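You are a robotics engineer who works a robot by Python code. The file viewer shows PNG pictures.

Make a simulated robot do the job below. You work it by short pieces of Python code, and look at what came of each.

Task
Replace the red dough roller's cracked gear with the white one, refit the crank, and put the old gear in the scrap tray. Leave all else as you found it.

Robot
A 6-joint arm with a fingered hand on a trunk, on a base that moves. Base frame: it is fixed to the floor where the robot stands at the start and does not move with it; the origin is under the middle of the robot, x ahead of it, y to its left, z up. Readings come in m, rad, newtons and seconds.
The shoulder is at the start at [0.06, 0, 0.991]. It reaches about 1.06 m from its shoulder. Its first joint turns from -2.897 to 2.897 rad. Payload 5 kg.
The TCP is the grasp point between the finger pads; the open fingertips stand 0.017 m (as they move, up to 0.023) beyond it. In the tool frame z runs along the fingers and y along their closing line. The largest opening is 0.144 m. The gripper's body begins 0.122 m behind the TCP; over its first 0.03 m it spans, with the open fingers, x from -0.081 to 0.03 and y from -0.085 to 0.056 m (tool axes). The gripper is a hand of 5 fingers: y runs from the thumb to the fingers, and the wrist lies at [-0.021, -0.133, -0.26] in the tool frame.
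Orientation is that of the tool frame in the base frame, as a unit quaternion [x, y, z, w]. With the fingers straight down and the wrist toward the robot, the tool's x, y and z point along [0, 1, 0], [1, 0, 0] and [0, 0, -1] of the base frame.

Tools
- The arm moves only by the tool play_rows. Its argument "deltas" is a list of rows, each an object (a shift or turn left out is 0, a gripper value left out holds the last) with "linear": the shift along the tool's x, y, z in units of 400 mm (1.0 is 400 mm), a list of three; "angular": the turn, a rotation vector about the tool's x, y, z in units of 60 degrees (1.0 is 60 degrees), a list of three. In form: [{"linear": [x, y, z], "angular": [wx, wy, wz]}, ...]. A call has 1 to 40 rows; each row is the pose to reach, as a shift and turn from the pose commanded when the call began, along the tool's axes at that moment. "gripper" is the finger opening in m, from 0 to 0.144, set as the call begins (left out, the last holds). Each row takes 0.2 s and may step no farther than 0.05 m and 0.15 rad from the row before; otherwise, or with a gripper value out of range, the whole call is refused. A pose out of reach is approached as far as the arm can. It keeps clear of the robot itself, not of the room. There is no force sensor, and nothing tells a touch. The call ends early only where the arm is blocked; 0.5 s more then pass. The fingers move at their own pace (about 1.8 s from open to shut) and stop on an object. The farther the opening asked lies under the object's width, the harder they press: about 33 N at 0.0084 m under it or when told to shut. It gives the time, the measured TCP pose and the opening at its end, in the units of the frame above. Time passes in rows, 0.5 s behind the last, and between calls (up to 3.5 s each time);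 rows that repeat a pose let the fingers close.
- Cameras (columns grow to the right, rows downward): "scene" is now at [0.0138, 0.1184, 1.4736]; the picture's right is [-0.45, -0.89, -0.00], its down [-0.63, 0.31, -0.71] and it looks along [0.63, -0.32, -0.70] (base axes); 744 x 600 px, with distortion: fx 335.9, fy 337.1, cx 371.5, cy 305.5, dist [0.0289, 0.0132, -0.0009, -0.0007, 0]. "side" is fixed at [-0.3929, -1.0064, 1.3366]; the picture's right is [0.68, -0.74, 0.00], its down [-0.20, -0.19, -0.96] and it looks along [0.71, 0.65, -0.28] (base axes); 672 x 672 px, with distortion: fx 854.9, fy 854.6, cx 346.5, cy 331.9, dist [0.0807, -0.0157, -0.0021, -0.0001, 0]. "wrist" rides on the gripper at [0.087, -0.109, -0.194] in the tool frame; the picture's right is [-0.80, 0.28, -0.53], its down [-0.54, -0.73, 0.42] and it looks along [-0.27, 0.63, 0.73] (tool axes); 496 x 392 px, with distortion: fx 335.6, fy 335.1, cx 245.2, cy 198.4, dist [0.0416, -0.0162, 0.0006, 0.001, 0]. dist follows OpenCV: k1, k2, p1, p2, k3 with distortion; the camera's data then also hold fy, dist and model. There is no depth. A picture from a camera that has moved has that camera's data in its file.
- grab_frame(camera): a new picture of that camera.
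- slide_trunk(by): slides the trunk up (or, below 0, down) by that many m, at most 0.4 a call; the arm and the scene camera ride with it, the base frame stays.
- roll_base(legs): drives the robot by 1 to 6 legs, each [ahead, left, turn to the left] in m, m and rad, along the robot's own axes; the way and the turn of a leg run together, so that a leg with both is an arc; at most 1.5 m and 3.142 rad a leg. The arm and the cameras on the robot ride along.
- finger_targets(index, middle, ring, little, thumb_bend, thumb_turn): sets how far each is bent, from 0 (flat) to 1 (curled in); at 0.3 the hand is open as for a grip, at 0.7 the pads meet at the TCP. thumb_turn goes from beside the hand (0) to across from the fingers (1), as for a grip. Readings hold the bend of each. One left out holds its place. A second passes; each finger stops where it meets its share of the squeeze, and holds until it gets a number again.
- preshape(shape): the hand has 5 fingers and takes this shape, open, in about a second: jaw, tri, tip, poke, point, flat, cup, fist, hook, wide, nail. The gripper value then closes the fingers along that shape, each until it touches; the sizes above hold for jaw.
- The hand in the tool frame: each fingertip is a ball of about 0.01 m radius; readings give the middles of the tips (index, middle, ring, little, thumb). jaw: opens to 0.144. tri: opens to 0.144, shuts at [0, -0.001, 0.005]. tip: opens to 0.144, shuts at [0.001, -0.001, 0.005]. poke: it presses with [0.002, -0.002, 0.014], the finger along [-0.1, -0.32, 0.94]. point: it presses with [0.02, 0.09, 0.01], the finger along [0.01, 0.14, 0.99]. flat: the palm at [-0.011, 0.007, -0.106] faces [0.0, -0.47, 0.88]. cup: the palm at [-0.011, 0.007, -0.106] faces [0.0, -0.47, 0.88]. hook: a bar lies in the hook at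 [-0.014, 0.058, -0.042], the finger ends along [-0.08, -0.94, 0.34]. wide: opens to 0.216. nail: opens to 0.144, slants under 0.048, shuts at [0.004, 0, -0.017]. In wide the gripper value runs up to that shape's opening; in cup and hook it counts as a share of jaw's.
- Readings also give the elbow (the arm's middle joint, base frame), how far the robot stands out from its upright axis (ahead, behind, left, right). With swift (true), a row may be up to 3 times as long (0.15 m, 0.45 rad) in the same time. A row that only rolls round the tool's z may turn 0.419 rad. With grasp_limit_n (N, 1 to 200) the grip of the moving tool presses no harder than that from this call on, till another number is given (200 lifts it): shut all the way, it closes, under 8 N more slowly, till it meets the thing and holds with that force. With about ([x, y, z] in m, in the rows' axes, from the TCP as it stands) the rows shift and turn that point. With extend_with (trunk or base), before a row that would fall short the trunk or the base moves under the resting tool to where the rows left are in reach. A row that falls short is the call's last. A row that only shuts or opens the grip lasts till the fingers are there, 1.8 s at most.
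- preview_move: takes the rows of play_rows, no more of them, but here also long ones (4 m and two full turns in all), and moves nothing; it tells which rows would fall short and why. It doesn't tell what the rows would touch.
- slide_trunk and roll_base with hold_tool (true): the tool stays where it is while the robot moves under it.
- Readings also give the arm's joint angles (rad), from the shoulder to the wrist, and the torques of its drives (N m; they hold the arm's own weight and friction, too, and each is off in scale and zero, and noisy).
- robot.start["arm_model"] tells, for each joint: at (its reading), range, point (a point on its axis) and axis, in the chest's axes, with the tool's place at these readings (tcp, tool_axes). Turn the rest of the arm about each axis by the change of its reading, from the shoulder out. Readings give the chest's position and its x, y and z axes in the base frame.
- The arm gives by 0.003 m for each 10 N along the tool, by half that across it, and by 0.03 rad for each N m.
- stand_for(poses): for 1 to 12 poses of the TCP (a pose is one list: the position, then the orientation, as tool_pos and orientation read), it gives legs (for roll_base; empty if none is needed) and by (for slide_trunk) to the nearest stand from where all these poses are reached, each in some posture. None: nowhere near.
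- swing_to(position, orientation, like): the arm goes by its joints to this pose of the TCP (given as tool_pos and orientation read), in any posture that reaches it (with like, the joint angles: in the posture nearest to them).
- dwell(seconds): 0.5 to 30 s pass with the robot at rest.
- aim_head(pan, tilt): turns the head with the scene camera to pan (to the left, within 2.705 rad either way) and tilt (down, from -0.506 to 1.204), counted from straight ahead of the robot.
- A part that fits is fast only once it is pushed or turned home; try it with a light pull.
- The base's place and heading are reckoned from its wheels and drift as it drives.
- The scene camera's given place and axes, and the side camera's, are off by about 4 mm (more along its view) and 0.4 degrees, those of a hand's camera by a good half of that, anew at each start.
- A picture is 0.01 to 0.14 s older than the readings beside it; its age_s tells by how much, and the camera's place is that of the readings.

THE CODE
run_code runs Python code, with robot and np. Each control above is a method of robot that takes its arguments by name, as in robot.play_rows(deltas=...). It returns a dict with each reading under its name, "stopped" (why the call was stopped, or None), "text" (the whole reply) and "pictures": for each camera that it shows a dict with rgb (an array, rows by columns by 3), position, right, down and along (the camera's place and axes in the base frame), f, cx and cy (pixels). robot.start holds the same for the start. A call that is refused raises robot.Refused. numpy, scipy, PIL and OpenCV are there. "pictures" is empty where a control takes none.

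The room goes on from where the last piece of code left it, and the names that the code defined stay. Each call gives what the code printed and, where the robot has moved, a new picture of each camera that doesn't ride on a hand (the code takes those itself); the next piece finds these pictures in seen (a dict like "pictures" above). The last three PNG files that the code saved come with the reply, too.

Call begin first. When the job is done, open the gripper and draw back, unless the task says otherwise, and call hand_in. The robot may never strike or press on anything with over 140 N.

Request:
begin()

```text
The code runs in /workdir/runs/start0.
clock: 0.0
tool_pos: [0.3442, -0.3713, 1.1712]
orientation: [0.707, 0.707, 0.0, -0.001]
finger_gap: 0.1434
shape: jaw
bend: [0.3, 0.3, 0.3, 0.3, 0.3, 0.97]
fingertips: [[0.0085, 0.0805, 0.0054], [-0.0163, 0.0827, 0.0064], [-0.0389, 0.083, -0.0006], [-0.0609, 0.0801, -0.0263], [-0.0006, -0.0833, 0.0032]]
joint angles: [1.204, -0.066, 0.0, 1.522, 0.066, 1.742, -1.742]
joint torques: [-0.7, -17.09, -0.01, -16.21, 2.65, 0.28, 0.15]
elbow: [0.0653, -0.0184, 1.348]
trunk travel left (down, up): [-0.4, 0.19]
robot x, y, heading: [0.0023, -0.0019, 0.001]
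stands out: [0.451, 0.319, 0.319, 0.459]
chest position: [0.0008, -0.0001, 0.9907]
chest axes: [[1.0, 0.0, -0.0001], [0.0, 1.0, 0.0005], [0.0001, -0.0005, 1.0]]
head pan, tilt: [-0.463, 0.782]
at 0 s; pictures: scene, side
```

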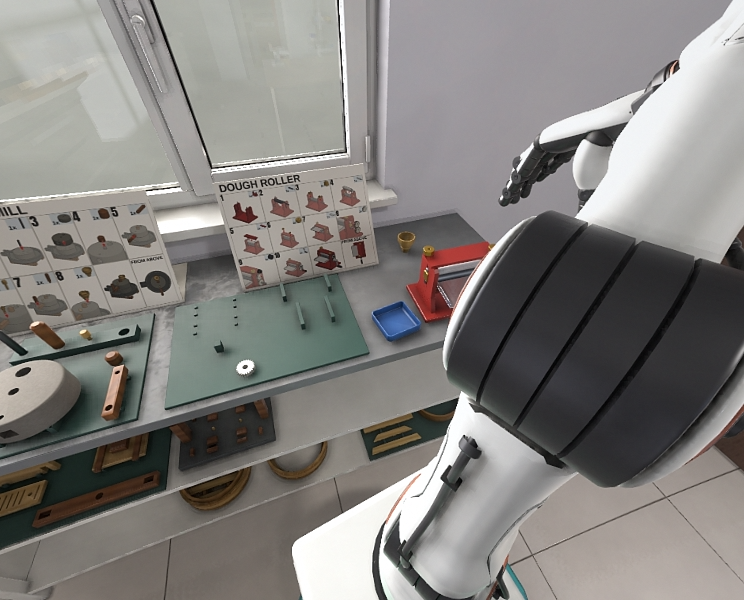

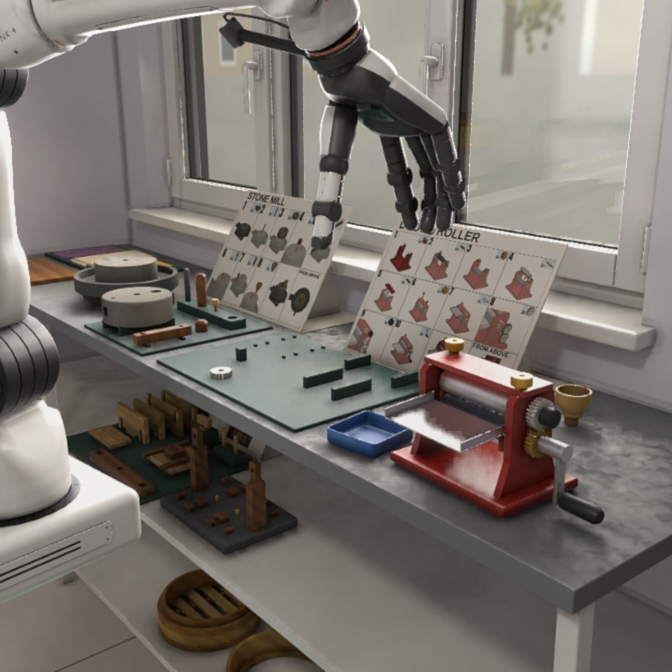

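```python
import numpy as np, cv2, json
from PIL import Image
print(robot.start.keys())
for k,v in robot.start.items():
    if k not in('pictures','text'): print(k, v)
P=robot.start['pictures']
for k,v in P.items():
    print(k,{a:b for a,b in v.items() if a!='rgb'})
def crop(rgb,box,s,name):
    x0,y0,x1,y1=box
    im=Image.fromarray(rgb[y0:y1,x0:x1]).resize((int((x1-x0)*s),int((y1-y0)*s)),Image.LANCZOS)
    im.save(name)
crop(P['side']['rgb'],(370,310,630,540),4,'a.png')
crop(P['scene']['rgb'],(200,160,400,300),5,'b.png')
crop(P['side']['rgb'],(330,210,580,390),4,'c.png')
```

```text
dict_keys(['stopped', 'text', 'clock', 'tool_pos', 'orientation', 'finger_gap', 'shape', 'bend', 'fingertips', 'joint angles', 'joint torques', 'elbow', 'trunk travel left (down, up)', 'robot x, y, heading', 'stands out', 'chest position', 'chest axes', 'head pan, tilt', 'pictures', 'arm_model'])
stopped None
clock 0.0
tool_pos [0.3442, -0.3713, 1.1712]
orientation [0.707, 0.707, 0.0, -0.001]
finger_gap 0.1434
shape jaw
bend [0.3, 0.3, 0.3, 0.3, 0.3, 0.97]
fingertips [[0.0085, 0.0805, 0.0054], [-0.0163, 0.0827, 0.0064], [-0.0389, 0.083, -0.0006], [-0.0609, 0.0801, -0.0263], [-0.0006, -0.0833, 0.0032]]
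joint angles [1.204, -0.066, 0.0, 1.522, 0.066, 1.742, -1.742]
joint torques [-0.7, -17.09, -0.01, -16.21, 2.65, 0.28, 0.15]
elbow [0.0653, -0.0184, 1.348]
trunk travel left (down, up) [-0.4, 0.19]
robot x, y, heading [0.0023, -0.0019, 0.001]
stands out [0.451, 0.319, 0.319, 0.459]
chest position [0.0008, -0.0001, 0.9907]
chest axes [[1.0, 0.0, -0.0001], [0.0, 1.0, 0.0005], [0.0001, -0.0005, 1.0]]
head pan, tilt [-0.463, 0.782]
arm_model {'at': [1.20445, -0.0658, 0.0, 1.52158, 0.06562, 1.74131, -1.74236], 'range': [[-2.86234, 2.86234], [-1.46608, 2.05949], [0.0, 0.0], [0.03491, 2.56563], [-2.86234, 2.86234], [-2.86234, 2.86234], [-3.00197, 3.00197]], 'point': [[0.0599, 0.0004, -0.1714], [0.0599, 0.0005, 0.0002], [0.0574, 0.0071, 0.1061], [0.0655, -0.0141, 0.3558], [0.1107, -0.1316, 0.4098], [0.2099, -0.3904, 0.442], [0.2521, -0.3904, 0.3861]], 'axis': [[0.0001, -0.0005, -1.0], [0.9336, 0.3583, -0.0001], [0.0, 0.0, 0.0], [0.9336, 0.3583, -0.0001], [0.3559, -0.9274, 0.1153], [0.9824, -0.1482, 0.114], [0.6017, -0.0009, -0.7987]], 'slides': [False, False, False, False, False, False, False], 'tcp': [0.3433, -0.3693, 0.1817], 'tool_axes': [[0.0004, 1.0, -0.0008], [1.0, -0.0004, -0.0001], [-0.0001, -0.0008, -1.0]]}
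scene {'position': array([0.0138, 0.1184, 1.4736]), 'right': array([-4.462e-01, -8.949e-01, -4.000e-04]), 'down': array([-0.6308,  0.3148, -0.7092]), 'along': array([ 0.6348, -0.3162, -0.705 ]), 'f': 335.9, 'cx': 371.5, 'cy': 305.5, 'fy': 337.1, 'dist': array([ 0.0289,  0.0132, -0.0009, -0.0007,  0.    ]), 'model': 'radial', 'age_s': 0.073}
wrist {'position': array([ 0.2349, -0.284 ,  1.365 ]), 'right': array([ 0.283 , -0.7958,  0.5353]), 'down': array([-0.726 , -0.5425, -0.4227]), 'along': array([ 0.6268, -0.2689, -0.7313]), 'f': 335.6, 'cx': 245.2, 'cy': 198.4, 'fy': 335.1, 'dist': array([ 0.0416, -0.0162,  0.0006,  0.001 ,  0.    ]), 'model': 'radial', 'age_s': 0.095}
side {'position': array([-0.3929, -1.0064,  1.3366]), 'right': array([ 0.6763, -0.7366,  0.    ]), 'down': array([-0.2049, -0.1881, -0.9605]), 'along': array([ 0.7075,  0.6496, -0.2781]), 'f': 854.9, 'cx': 346.5, 'cy': 331.9, 'fy': 854.6, 'dist': array([ 0.0807, -0.0157, -0.0021, -0.0001,  0.    ]), 'model': 'radial', 'age_s': 0.08}
at 0 s; pictures: a.png, b.png, c.png
```

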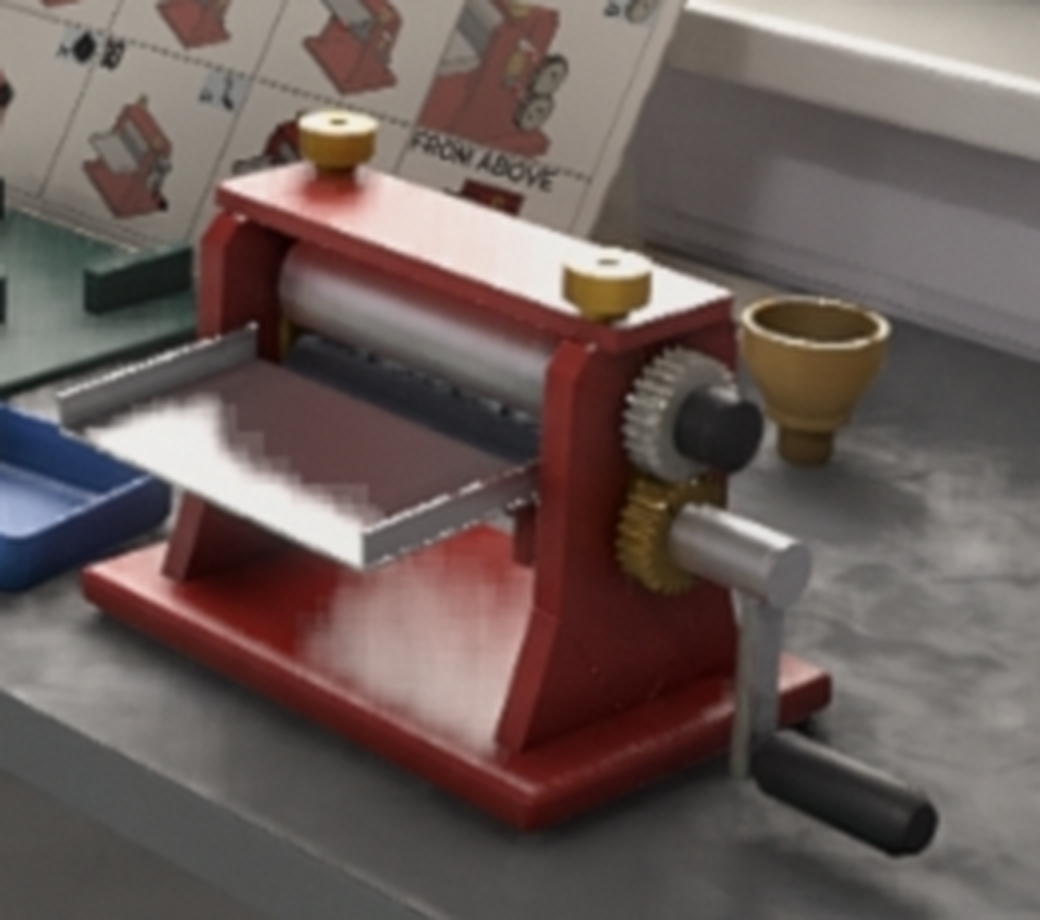

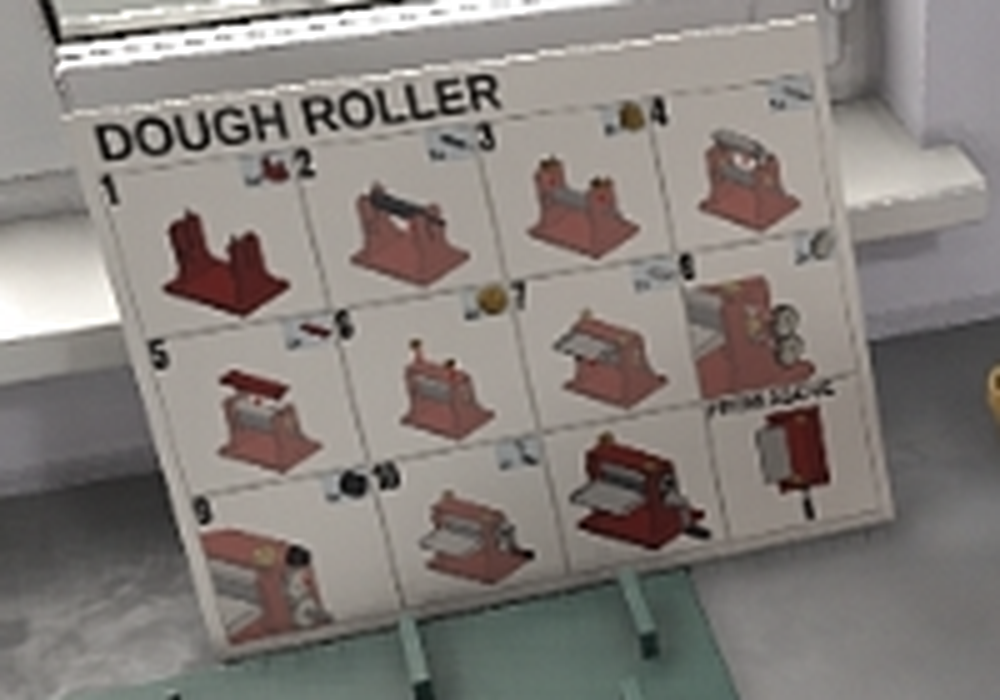

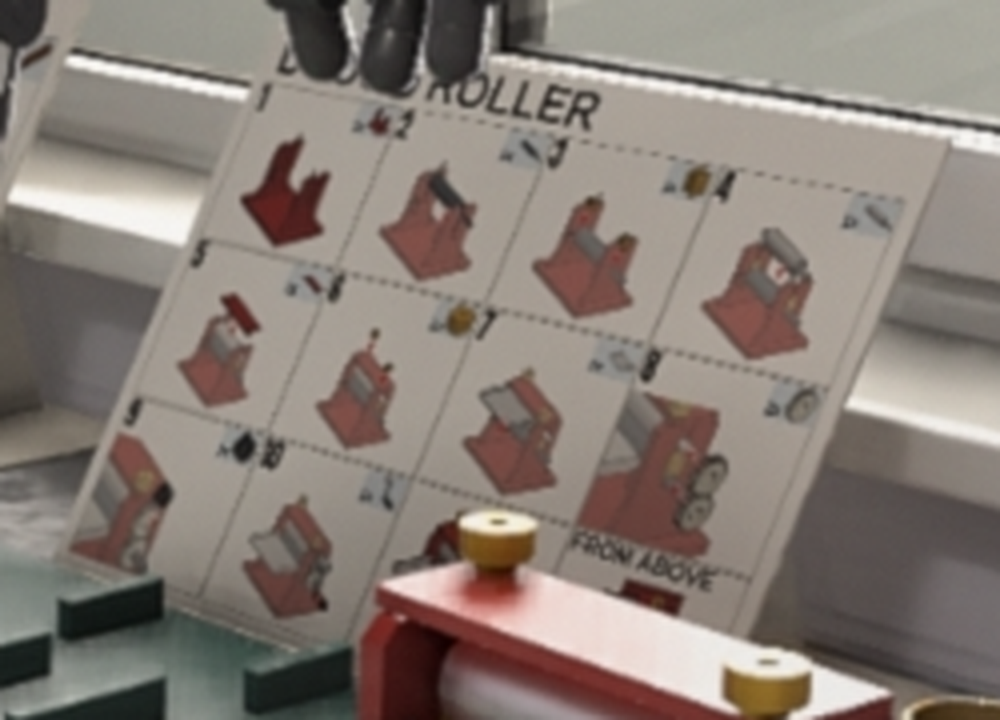

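```python
from scipy.spatial.transform import Rotation as Rot
np.set_printoptions(precision=4,suppress=True)
def Kof(c): return np.array([[c['f'],0,c['cx']],[0,c.get('fy',c['f']),c['cy']],[0,0,1.]])
def Rof(c):
    R=np.array([c['right'],c['down'],c['along']],float)
    u,_,vt=np.linalg.svd(R); return u@vt
def ray(c,uv):
    p=cv2.undistortPoints(np.array([[uv]],float),Kof(c),np.array(c['dist'],float))[0,0]
    d=Rof(c).T@np.array([p[0],p[1],1.]); return np.array(c['position'],float),d/np.linalg.norm(d)
def proj(c,X):
    X=np.atleast_2d(np.array(X,float)); Xc=(X-np.array(c['position']))@Rof(c).T
    p,_=cv2.projectPoints(Xc,np.zeros(3),np.zeros(3),Kof(c),np.array(c['dist'],float)); return p[:,0]
def tri(obs):
    A=np.zeros((3,3));b=np.zeros(3)
    for c,uv in obs:
        o,d=ray(c,uv);M=np.eye(3)-np.outer(d,d);A+=M;b+=M@o
    X=np.linalg.solve(A,b)
    return X,[np.round(proj(c,X)[0]-np.array(uv),1).tolist() for c,uv in obs]
def onplane(c,uv,ax,val):
    o,d=ray(c,uv);t=(val-o[ax])/d[ax];return o+t*d
def grab(cam):
    r=robot.grab_frame(camera=cam); return r['pictures'][cam]
w=grab('wrist'); crop(w['rgb'],(0,0,496,392),2,'a.png')
S0=P['scene'];D0=P['side']
print('white gear',tri([(S0,(245.5,367)),(D0,(220.5,371))]))
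print('knob L',tri([(S0,(429,249)),(D0,(454.5,340.5))]))
print('funnel',tri([(S0,(406,236)),(D0,(574,390))]))
print('mat corner',tri([(S0,(369,353)),(D0,(294,430))]))
print('mat corner',tri([(S0,(164,407)),(D0,(157,361))]))
```

```text
white gear (array([0.5489, 0.1756, 0.8276]), [[0.0, -1.1], [-1.0, 0.9]])
knob L (array([ 0.577 , -0.3239,  0.9803]), [[0.1, -1.3], [-1.3, 1.9]])
funnel (array([ 0.802 , -0.3999,  0.8638]), [[0.1, -0.9], [-0.9, 1.4]])
mat corner (array([ 0.4681, -0.1009,  0.813 ]), [[-0.0, -1.3], [-1.5, 1.3]])
mat corner (array([0.5337, 0.3498, 0.8132]), [[0.1, -0.5], [-0.4, 0.3]])
at 0 s; pictures: a.png
```

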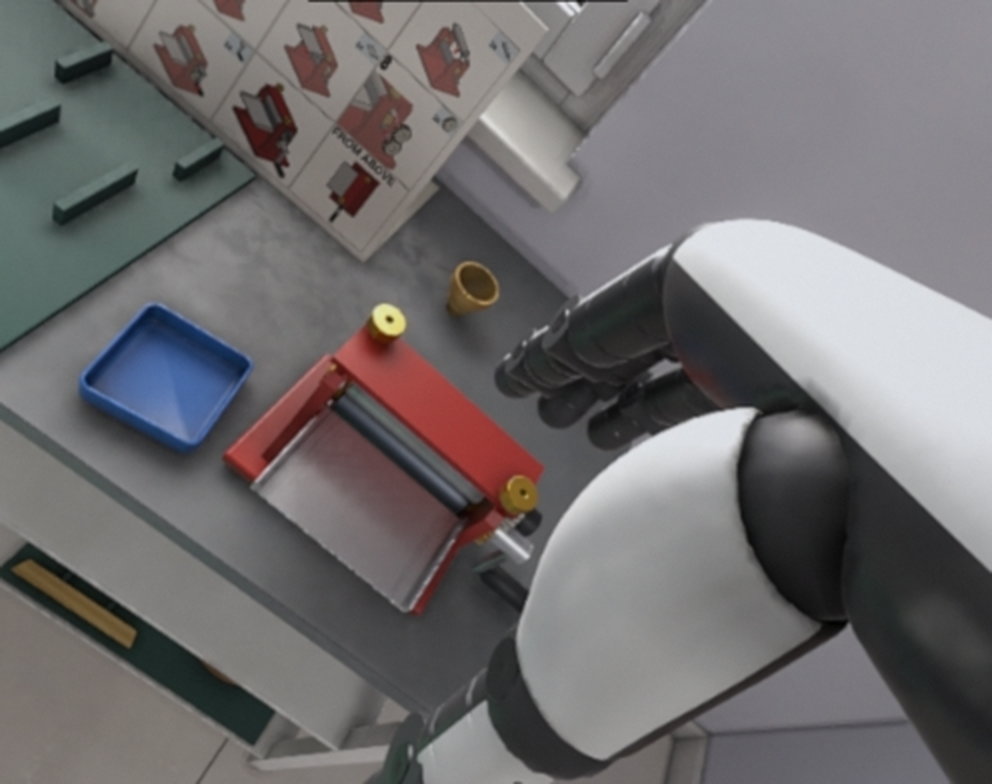

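```python
W0=w
def sd(u,v): return (370+u/4-0.375,310+v/4-0.375)
def wr(u,v): return (u/2-0.25,v/2-0.25)
print('knob L',tri([(W0,wr(389,319)),(D0,sd(338,122)),(S0,(429,249))]))
print('knob R',tri([(W0,wr(521,493)),(D0,sd(608,262))]))
print('base FL',tri([(W0,wr(226,457)),(D0,sd(84,572))]))
print('base FR',tri([(W0,wr(418,611)),(D0,sd(530,800))]))
print('tray FR',tri([(W0,wr(409,608)),(D0,sd(364,540))]))
print('top BR',tri([(W0,wr(542,467)),(D0,sd(732,295))]))
for n,uv in dict(benchFR=(572,590),benchF=(300,445),benchF2=(100,350),benchR=(671,545)).items():
    print(n,onplane(D0,uv,2,0.81))
for n,uv in dict(a=(0,458),b=(440,343),c=(457,212),d=(480,232)).items():
    print(n,onplane(S0,uv,2,0.81))
for uv in [(155,307),(82,382),(188,447),(252,366)]:
    print('tray',onplane(W0,wr(*uv),2,0.835))
```

```text
knob L (array([ 0.5747, -0.325 ,  0.9805]), [[-0.2, -2.0], [-1.2, 2.6], [1.0, -1.0]])
knob R (array([ 0.5052, -0.4771,  0.9825]), [[2.0, -0.9], [-2.1, 1.6]])
base FL (array([ 0.4832, -0.287 ,  0.828 ]), [[0.5, -0.2], [-0.5, 0.2]])
base FR (array([ 0.4508, -0.4934,  0.824 ]), [[1.0, -0.4], [-1.3, 0.7]])
tray FR (array([ 0.4149, -0.4525,  0.9111]), [[1.1, -0.5], [-1.2, 0.7]])
top BR (array([ 0.5501, -0.4967,  0.9648]), [[1.6, -0.7], [-1.7, 1.5]])
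benchFR [ 0.3734 -0.6327  0.81  ]
benchF [ 0.4437 -0.1424  0.81  ]
benchF2 [0.5058 0.5048 0.81  ]
benchR [ 0.5384 -0.6711  0.81  ]
a [0.5602 0.6137 0.81  ]
b [ 0.4149 -0.274   0.81  ]
c [ 0.9203 -0.7023  0.81  ]
d [ 0.7699 -0.6909  0.81  ]
tray [ 0.5637 -0.1721  0.835 ]
tray [ 0.4749 -0.1709  0.835 ]
tray [ 0.471  -0.2586  0.835 ]
tray [ 0.5643 -0.2614  0.835 ]
at 0 s; pictures: none, as the robot has not moved
```

```python
ims=[]
for pan,tilt in [(-1.5,0.8),(-2.5,0.7),(0.9,0.7)]:
    r=robot.aim_head(pan=pan,tilt=tilt)
    c=r['pictures'].get('scene') or grab('scene'); ims.append(c)
for i,c in enumerate(ims): Image.fromarray(c['rgb']).save(f'{"abc"[i]}.png')
r=robot.aim_head(pan=0.1,tilt=0.9)
print(r['text'])
```

```text
clock: 8.2
tool_pos: [0.3442, -0.3713, 1.1712]
orientation: [0.707, 0.707, 0.0, -0.001]
finger_gap: 0.1434
shape: jaw
bend: [0.3, 0.3, 0.3, 0.3, 0.3, 0.97]
fingertips: [[0.0085, 0.0805, 0.0054], [-0.0163, 0.0827, 0.0064], [-0.0389, 0.083, -0.0006], [-0.0609, 0.0801, -0.0263], [-0.0006, -0.0833, 0.0032]]
joint angles: [1.204, -0.066, 0.0, 1.522, 0.066, 1.742, -1.742]
joint torques: [-0.11, -16.9, -0.25, -16.4, 2.59, 0.25, 0.15]
elbow: [0.0653, -0.0184, 1.348]
trunk travel left (down, up): [-0.4, 0.19]
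robot x, y, heading: [0.0023, -0.0019, 0.001]
stands out: [0.451, 0.319, 0.319, 0.459]
chest position: [0.0008, -0.0001, 0.9907]
chest axes: [[1.0, 0.0, -0.0001], [0.0, 1.0, 0.0005], [0.0001, -0.0005, 1.0]]
head pan, tilt: [0.101, 0.901]
at 8 s; pictures: scene, side, a.png, b.png, c.png
```

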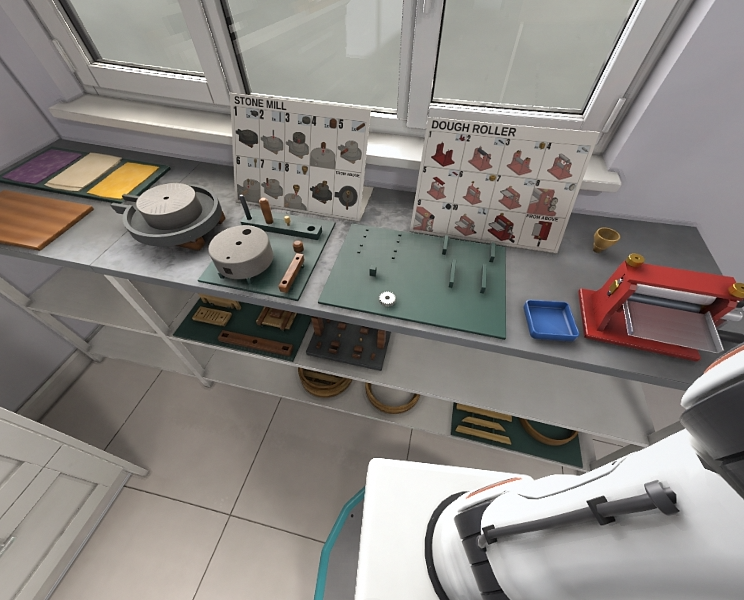

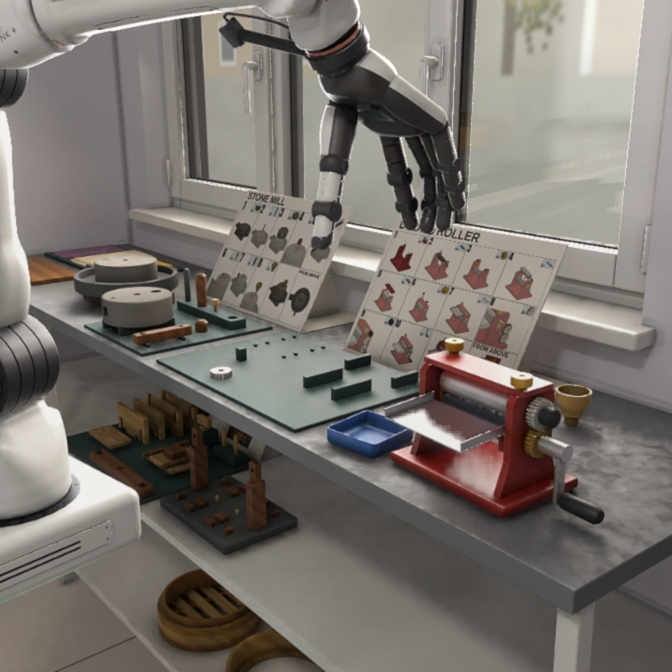

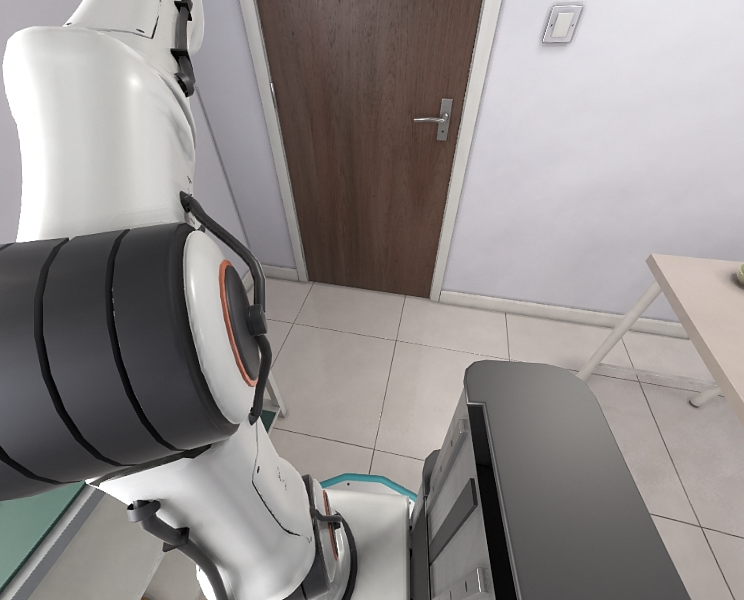

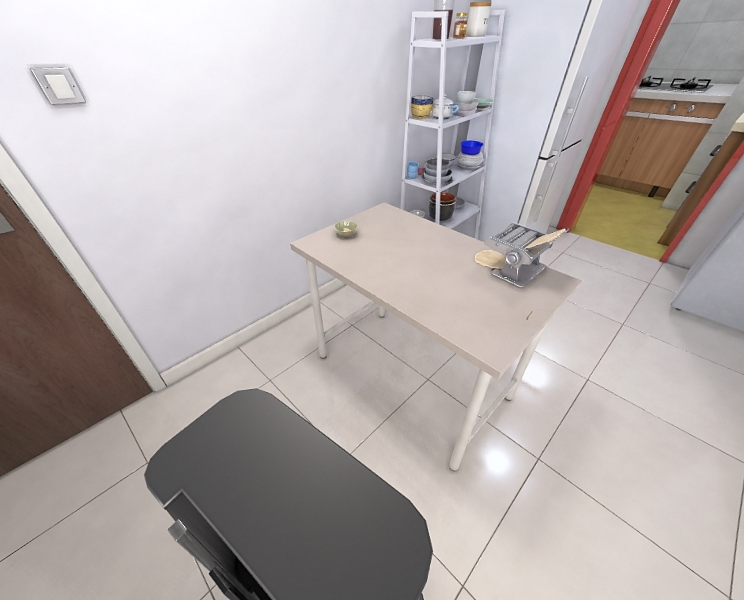

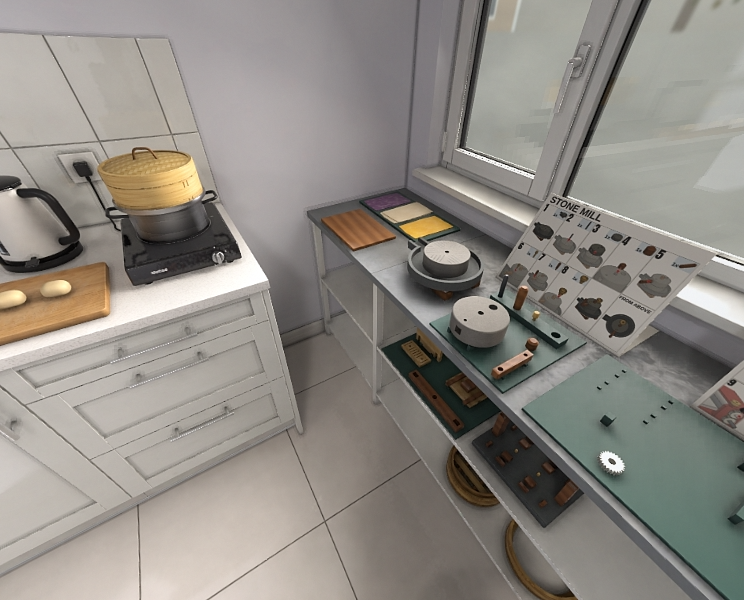

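```python
a,b,c=ims
for n,cc,uv,z in [('door L',a,(308,282),0),('door R',a,(432,299),0),('wall',a,(690,338),0),('corner',a,(262,275),0),('benchleg',a,(284,415),0),('tableleg',b,(323,357),0),('tableleg2',b,(455,469),0),('table corner',b,(291,243),0.75),('table corner',b,(497,373),0.75),('cab',c,(300,432),0),('cab2',c,(0,580),0)]:
    print(n,onplane(cc,uv,2,z))
AM=robot.start['arm_model']
q0=np.array(AM['at']);AX=np.array(AM['axis']);PT=np.array(AM['point']);RNG=np.array(AM['range'])
TCP0=np.array(AM['tcp']);TA0=np.array(AM['tool_axes']).T
def fk(q,allp=False):
    R=np.eye(3);t=np.zeros(3);pts=[]
    for i in range(7):
        pts.append(R@PT[i]+t)
        if i==2: continue
        Ri=Rot.from_rotvec(AX[i]/np.linalg.norm(AX[i])*(q[i]-q0[i])).as_matrix()
        t=R@(PT[i]-Ri@PT[i])+t;R=R@Ri
    if allp: return R@TCP0+t,R@TA0,np.array(pts)
    return R@TCP0+t,R@TA0
print(fk(np.zeros(7),True))
S1=r['pictures']['scene'] if 'scene' in r['pictures'] else None
print(S1 is None)
```

```text
door L [ 0.4806 -1.5363  0.    ]
door R [-0.321  -1.4371  0.    ]
wall [-1.691  -1.2337  0.    ]
corner [ 0.7996 -1.5819  0.    ]
benchleg [ 0.4027 -0.6214  0.    ]
tableleg [-0.9958 -0.8947  0.    ]
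tableleg2 [-0.8755 -0.0042  0.    ]
table corner [-0.9451 -0.9392  0.75  ]
table corner [-0.7986  0.028   0.75  ]
cab [0.2485 1.0844 0.    ]
cab2 [-0.7667  1.2577  0.    ]
(array([0.11  , 0.0223, 1.0524]), array([[-0.0001, -0.7987,  0.6017],
       [ 1.    ,  0.0002,  0.0004],
       [-0.0005,  0.6017,  0.7987]]), array([[ 0.0599,  0.0004, -0.1714],
       [ 0.0599,  0.0005,  0.0002],
       [ 0.0598,  0.0006,  0.1063],
       [ 0.099 ,  0.0007,  0.354 ],
       [ 0.0599,  0.0008,  0.4853],
       [ 0.0598,  0.0008,  0.7643],
       [ 0.0599,  0.0009,  0.8343]]))
True
at 8 s; pictures: none, as the robot has not moved
```

```python
class G: pass
g=G()
def upd(r):
    g.r=r; g.p=np.array(r['tool_pos']); g.R=Rot.from_quat(r['orientation']).as_matrix(); g.q=np.array(r['joint angles'])
    return r
upd(r); g.pc=g.p.copy(); g.Rc=g.R.copy()
def sync(): g.pc=g.p.copy(); g.Rc=g.R.copy()
def rows_for(way,step=0.03,astep=0.1):
    rows=[];p0,R0=g.pc,g.Rc;pa,Ra=p0,R0
    for p,R in way:
        p=np.array(p,float);rv=Rot.from_matrix(Ra.T@R).as_rotvec()
        n=max(1,int(np.ceil(max(np.linalg.norm(p-pa)/step,np.linalg.norm(rv)/astep)-1e-9)))
        for k in range(1,n+1):
            rows.append((pa+(p-pa)*k/n,Ra@Rot.from_rotvec(rv*k/n).as_matrix()))
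        pa,Ra=p,R
    return rows
def todelta(rows):
    return [{'linear':(g.Rc.T@(p-g.pc)/0.4).tolist(),'angular':(Rot.from_matrix(g.Rc.T@R).as_rotvec()/np.radians(60)).tolist()} for p,R in rows]
def status(tag=''):
    r=g.r
    print(tag,'t',r['clock'],'p',g.p,'err mm',np.round((g.p-g.pc)*1000,1),'rot deg',np.round(np.degrees(Rot.from_matrix(g.R@g.Rc.T).as_rotvec()),2),'gap',r['finger_gap'],'stopped',r['stopped'])
def path(way,step=0.03,astep=0.1,hold=0,quiet=False,**kw):
    rows=rows_for(way,step,astep); rows+= [rows[-1]]*hold
    while rows:
        ch,rows=rows[:40],rows[40:]
        r=upd(robot.play_rows(deltas=todelta(ch),**kw)); kw.pop('gripper',None)
        if r['stopped']:
            print('STOPPED',r['stopped']); g.pc,g.Rc=ch[-1]; status(); sync(); return r
        g.pc,g.Rc=ch[-1]
    if not quiet: status()
    return r
def go(p,R=None,**kw): return path([(p,g.Rc if R is None else R)],**kw)
def preview(way,step=0.03,astep=0.1):
    r=robot.preview_move(deltas=todelta([(np.array(p,float),R) for p,R in way])); print(r['text'])
def Rt(z,y):
    z=np.array(z,float);z/=np.linalg.norm(z);y=np.array(y,float);y-=z*(y@z);y/=np.linalg.norm(y);return np.array([np.cross(y,z),y,z]).T
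RD=Rt([0,0,-1],[1,0,0])
LOG=[]
def snap(cam='wrist',tag=''):
    r=robot.grab_frame(camera=cam);c=r['pictures'][cam]
    if 'tool_pos' in r: upd(r)
    c=dict(c);c['tp']=g.p.copy();c['tR']=g.R.copy();c['tag']=tag;c['cam']=cam;c['q']=g.q.copy();c['pc']=g.pc.copy();c['Rc']=g.Rc.copy();LOG.append(c);return c
def show(c,name,s=2,box=None):
    h,w_=c['rgb'].shape[:2]; crop(c['rgb'],box or (0,0,w_,h),s,name)
def zoom(c,X,half,name,s=8):
    u,v=proj(c,X)[0] if len(X)==3 else X
    h,w_=c['rgb'].shape[:2]
    x0=int(np.clip(u-half,0,w_-2*half));y0=int(np.clip(v-half,0,h-2*half))
    crop(c['rgb'],(x0,y0,x0+2*half,y0+2*half),s,name);print(name,'origin',x0,y0,'scale',s);return x0,y0
c=snap(); 
CT=g.R.T@(c['position']-g.p); CR=Rof(c)@g.R
print(CT,CR)
go([0.40,0.0,1.12],RD); go([0.50,0.12,0.93],RD)
c=snap(); show(c,'a.png'); zoom(c,[0.549,0.176,0.827],50,'b.png')
print(g.r['text'])
```

```text
[ 0.0876 -0.1096 -0.1935] [[-0.7951  0.2823 -0.5368]
 [-0.5431 -0.7254  0.423 ]
 [-0.2699  0.6278  0.7301]]
 t 9.8 p [ 0.3667 -0.2115  1.1487] err mm [ -33.3 -211.5   28.7] rot deg [ 0.    0.16 -0.  ] gap 0.1434 stopped None
 t 10.4 p [ 0.3667 -0.2112  1.1482] err mm [-133.3 -331.2  218.2] rot deg [ 0.08  0.08 -0.  ] gap 0.1434 stopped None
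b.png origin 0 37 scale 8
clock: 10.4
tool_pos: [0.3667, -0.2112, 1.1482]
orientation: [0.707, 0.707, 0.0, -0.001]
finger_gap: 0.1434
shape: jaw
bend: [0.3, 0.3, 0.3, 0.3, 0.3, 0.97]
fingertips: [[0.0085, 0.0805, 0.0054], [-0.0163, 0.0827, 0.0064], [-0.0389, 0.083, -0.0006], [-0.0609, 0.0801, -0.0263], [-0.0006, -0.0833, 0.0032]]
joint angles: [0.93, -0.435, 0.0, 1.904, 0.075, 1.536, -1.428]
joint torques: [-1.06, -8.6, 0.11, -17.25, 2.43, -0.47, 0.15]
elbow: [-0.0087, 0.0913, 1.3271]
out of reach, approached as far as the arm can: row 1 (row 1: the arm would meet the robot's body; short by 0.026 m and 0.0 rad)
joints allow a turn about the tool's z of: [0.0, -1.222]
trunk travel left (down, up): [-0.4, 0.19]
robot x, y, heading: [0.0023, -0.0019, 0.001]
stands out: [0.475, 0.319, 0.319, 0.319]
chest position: [0.0011, 0.0004, 0.9909]
chest axes: [[1.0, 0.0, 0.0], [0.0, 1.0, -0.0001], [0.0, 0.0001, 1.0]]
head pan, tilt: [0.101, 0.901]
at 10 s; pictures: scene, side, a.png, b.png
```

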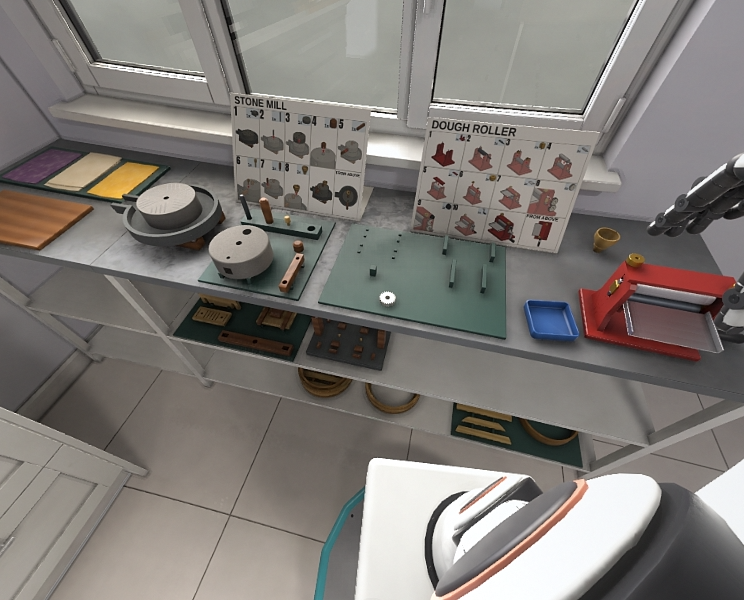

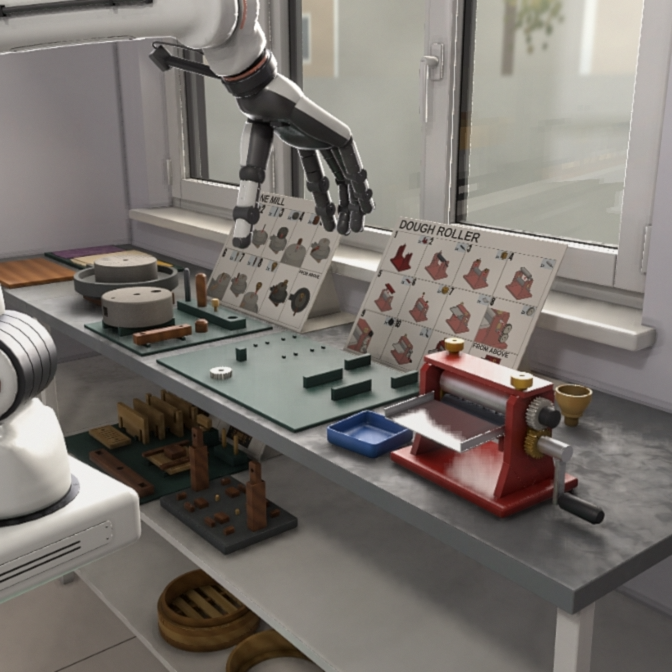

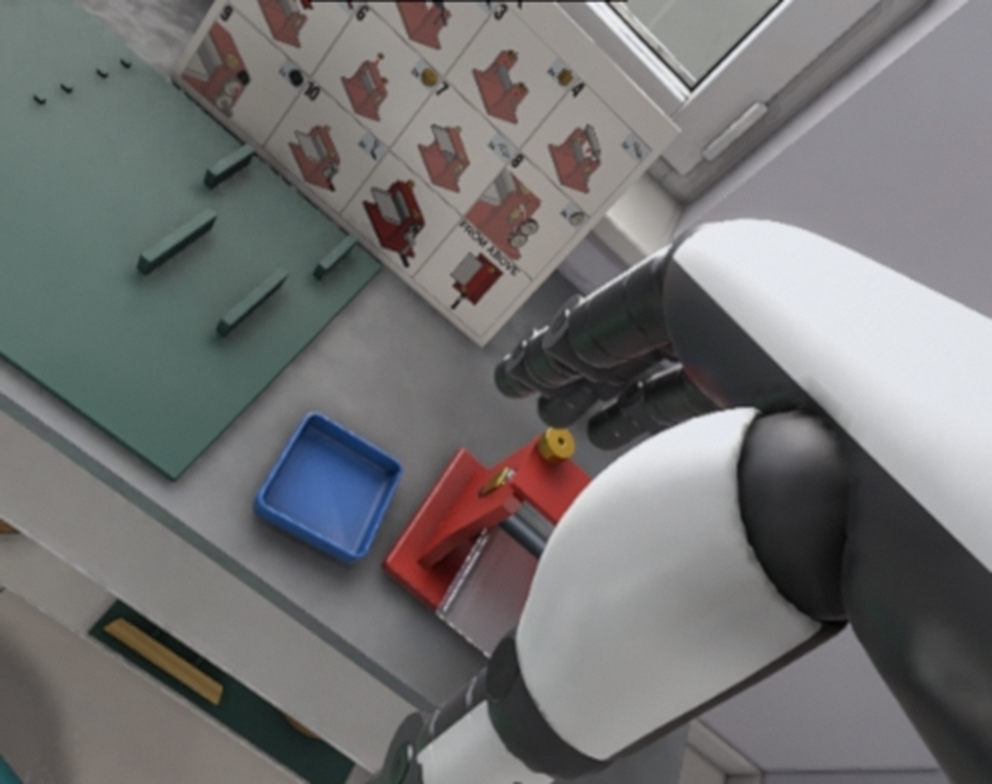

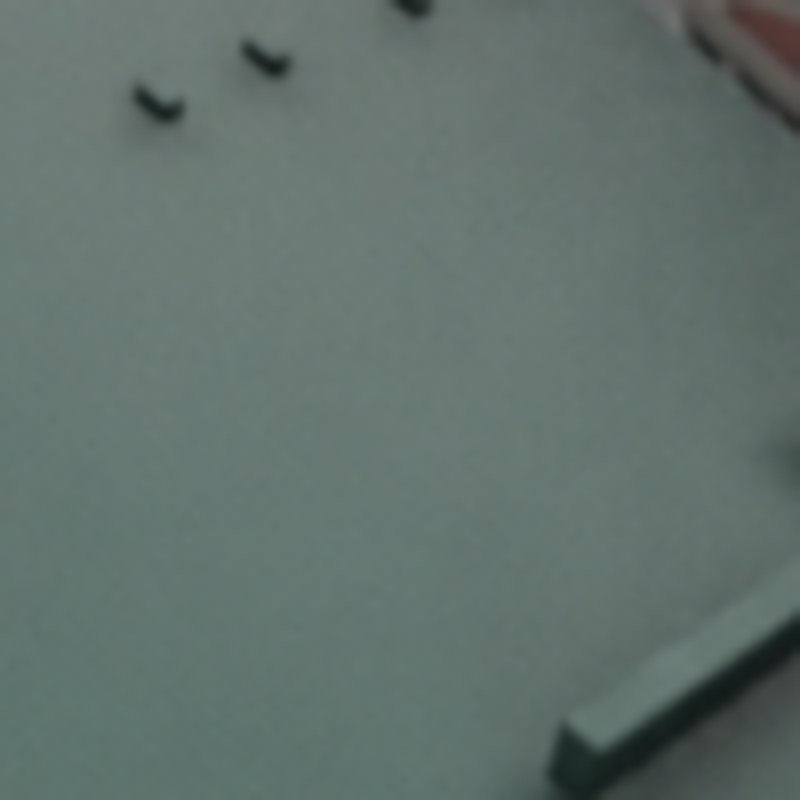

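```python
class Short(Exception): pass
def path(way,step=0.03,astep=0.1,hold=0,quiet=False,**kw):
    rows=rows_for(way,step,astep); rows+= [rows[-1]]*hold
    while rows:
        ch,rows=rows[:40],rows[40:]
        r=upd(robot.play_rows(deltas=todelta(ch),**kw)); kw.pop('gripper',None)
        g.pc,g.Rc=ch[-1]
        bad=[l for l in r['text'].split('\n') if 'out of reach' in l or 'short' in l or 'blocked' in l]
        if r['stopped'] or bad:
            print('PROBLEM',r['stopped'],bad); status(); sync(); raise Short()
    if not quiet: status()
    return r
sync()
preview([([0.50,-0.15,1.12],RD),([0.54,0.0,1.05],RD),([0.52,0.11,0.93],RD)])
```

```text
every row is in reach
fingertips at the last pose, as now bent (base frame): [[0.604, 0.117, 0.926], [0.605, 0.092, 0.925], [0.605, 0.069, 0.931], [0.602, 0.047, 0.957], [0.44, 0.108, 0.927]]
at 10 s; pictures: scene, side
```

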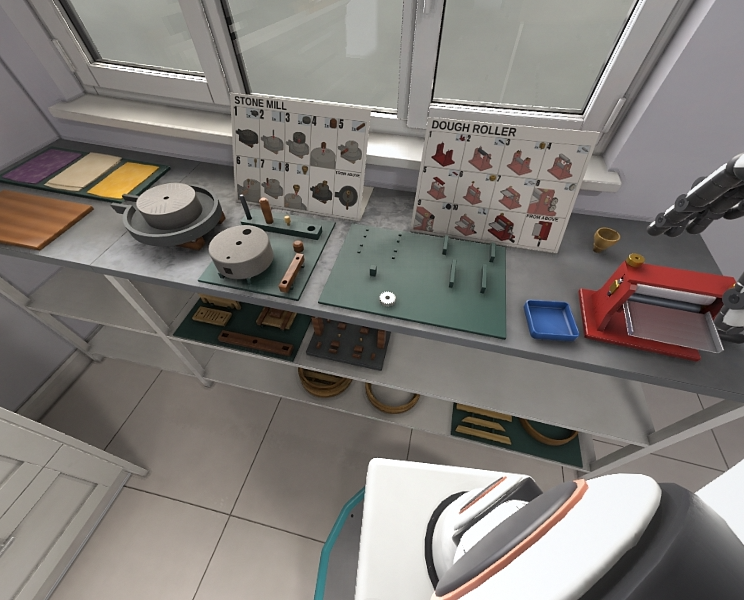

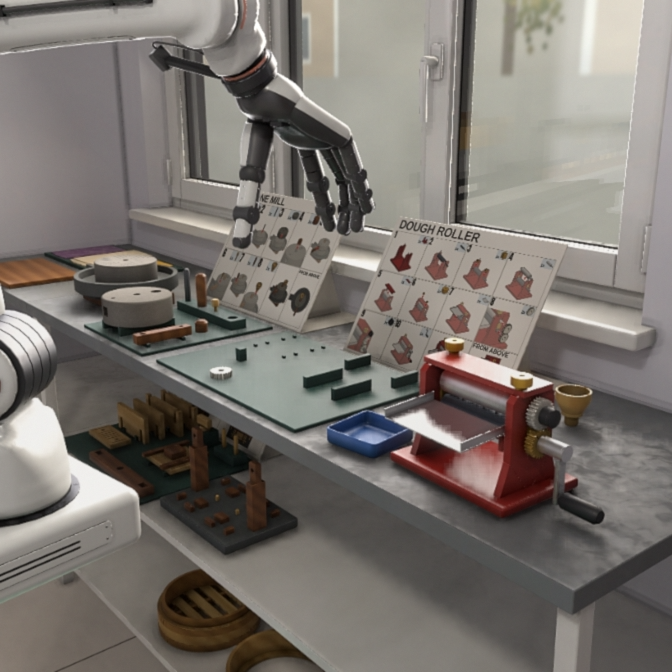

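```python
path([([0.50,-0.15,1.12],RD),([0.54,-0.05,1.05],RD)])
cb=snap(tag='board'); show(cb,'a.png',2.5)
path([([0.52,0.11,0.90],RD)])
c=snap(tag='wg1'); show(c,'b.png'); zoom(c,[0.549,0.176,0.827],50,'c.png')
```

```text
t 12.9 p [ 0.5405 -0.0526  1.0511] err mm [ 0.5 -2.6  1.1] rot deg [0.   0.16 0.  ] gap 0.1438 stopped None
 t 15.8 p [0.5207 0.1093 0.9017] err mm [ 0.7 -0.7  1.7] rot deg [0.08 0.08 0.  ] gap 0.1438 stopped None
c.png origin 90 178 scale 8
at 16 s; pictures: scene, side, a.png, b.png, c.png
```

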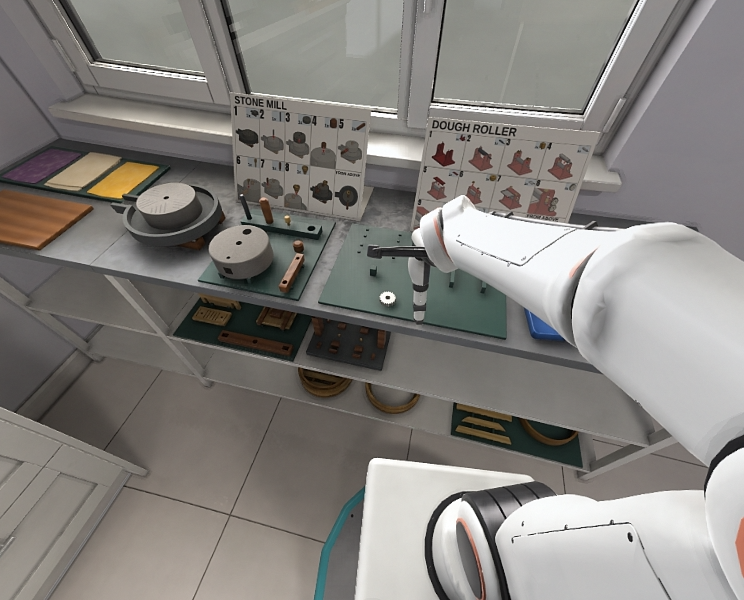

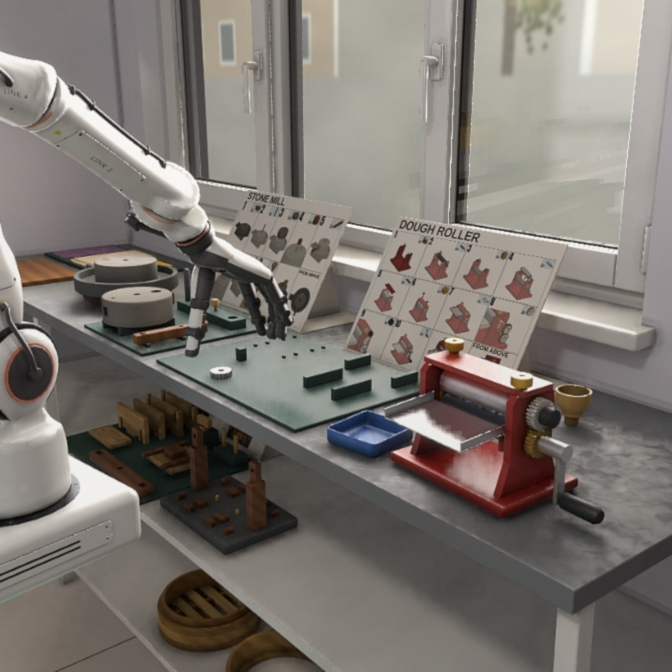

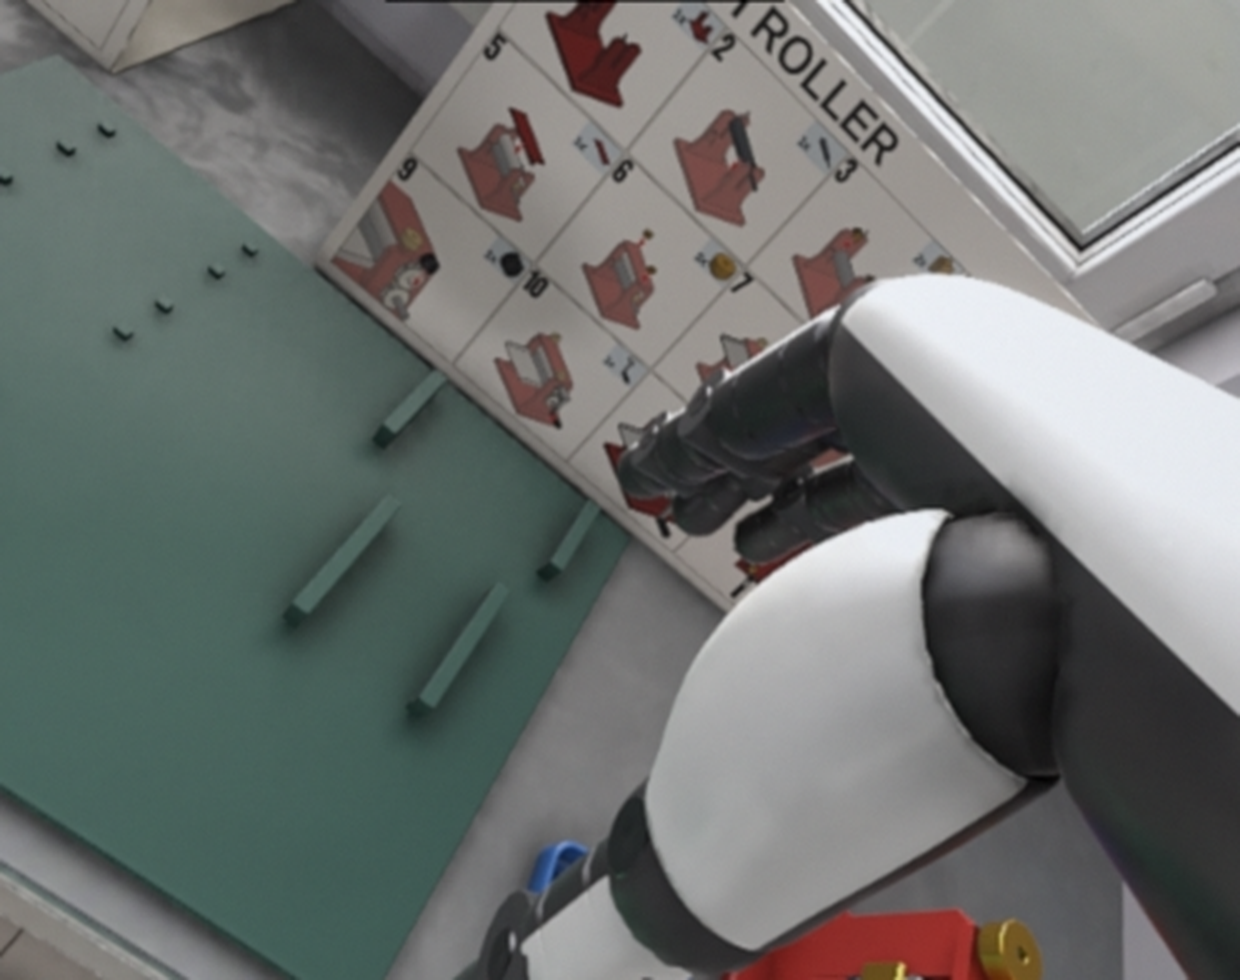

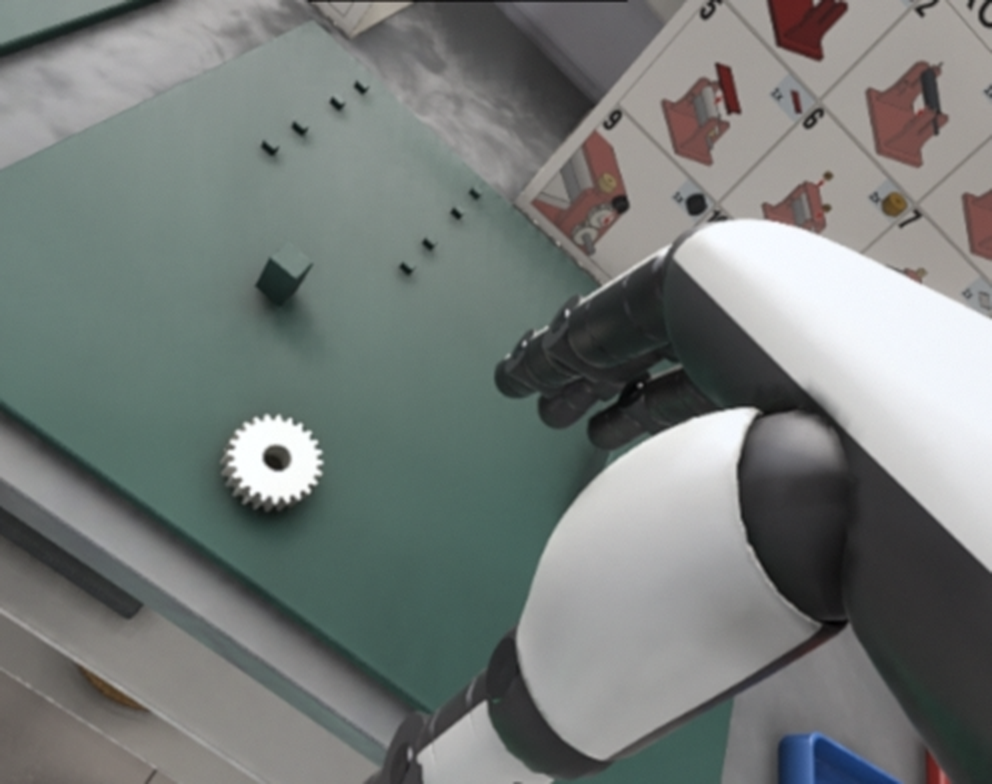

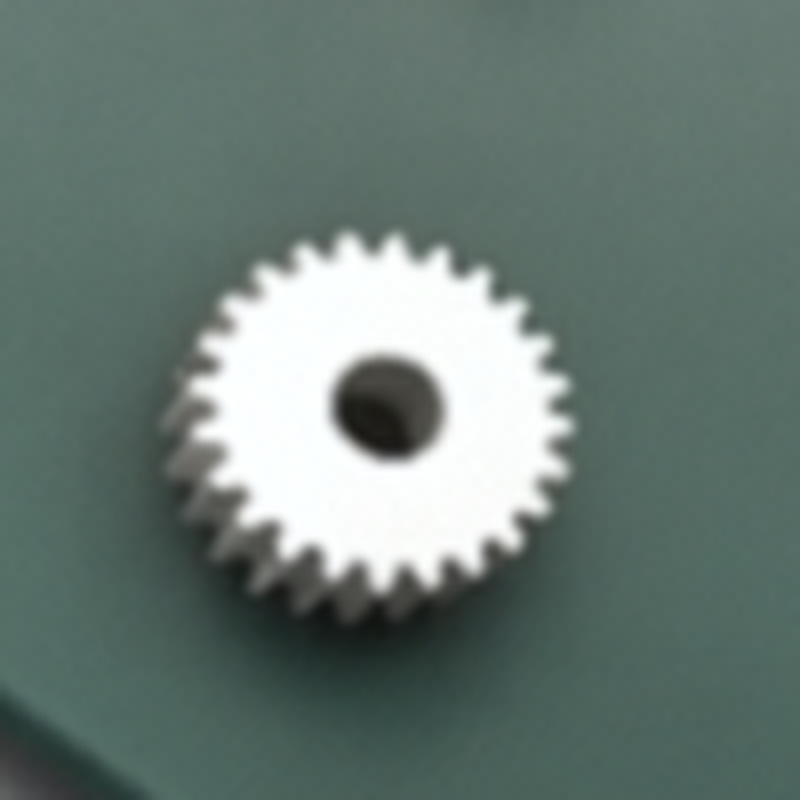

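```python
WG=np.array([0.549,0.176,0.827])
def Rz(a): return Rot.from_euler('z',a,degrees=True).as_matrix()
def Rx(a): return Rot.from_euler('x',a,degrees=True).as_matrix()
def Ry(a): return Rot.from_euler('y',a,degrees=True).as_matrix()
def ortho(c,O,ex,ey,half,res=0.0001,name=None,interp=cv2.INTER_CUBIC):
    n=int(2*half/res);t=(np.arange(n)-(n-1)/2)*res
    U,V=np.meshgrid(t,-t);X=np.array(O)+U[...,None]*np.array(ex)+V[...,None]*np.array(ey)
    uv=fproj(c,X.reshape(-1,3)).reshape(n,n,2).astype(np.float32)
    im=cv2.remap(c['rgb'],uv[...,0],uv[...,1],interp)
    if name: Image.fromarray(im).save(name)
    return im
def fproj(c,X):
    X=np.atleast_2d(X);Xc=(X-np.array(c['position']))@Rof(c).T
    x=Xc[:,0]/Xc[:,2];y=Xc[:,1]/Xc[:,2];k1,k2,p1,p2,k3=c['dist'];r2=x*x+y*y;d=1+k1*r2+k2*r2*r2
    return np.stack([c['f']*(x*d+2*p1*x*y+p2*(r2+2*x*x))+c['cx'],c['fy']*(y*d+p1*(r2+2*y*y)+2*p2*x*y)+c['cy']],1)
views=[c]
R=Ry(25)@RD
print(R[:,2])
# camera right above the gear
def tips(p,R): return p+np.array(g.r['fingertips'])@R.T
p=WG+np.array([0,0,0.27])-R@CT
print(p,tips(p,R))
p2=np.array([0.50,0.12,0.865]);
for p,R in [(p,R),(np.array([0.58,0.10,0.88]),Rz(30)@RD),(np.array([0.52,0.15,0.88]),Rz(-35)@RD)]:
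    print(tips(p,R)[:,2].min())
    preview([(p,R)])
```

```text
[-0.4226  0.     -0.9063]
[0.5665 0.0884 0.8753] [[0.6372 0.0969 0.8364]
 [0.6388 0.0721 0.8346]
 [0.642  0.0495 0.8408]
 [0.6509 0.0272 0.8661]
 [0.4897 0.0878 0.9076]]
0.8345510855147414
every row is in reach
fingertips at the last pose, as now bent (base frame): [[0.64, 0.095, 0.837], [0.641, 0.07, 0.836], [0.644, 0.047, 0.841], [0.653, 0.025, 0.867], [0.493, 0.086, 0.908]]
0.8736
every row is in reach
fingertips at the last pose, as now bent (base frame): [[0.648, 0.146, 0.876], [0.662, 0.125, 0.875], [0.674, 0.106, 0.881], [0.682, 0.085, 0.908], [0.511, 0.056, 0.878]]
0.8736
every row is in reach
fingertips at the last pose, as now bent (base frame): [[0.594, 0.109, 0.876], [0.581, 0.088, 0.875], [0.568, 0.068, 0.881], [0.553, 0.052, 0.908], [0.455, 0.196, 0.877]]
at 16 s; pictures: scene, side
```

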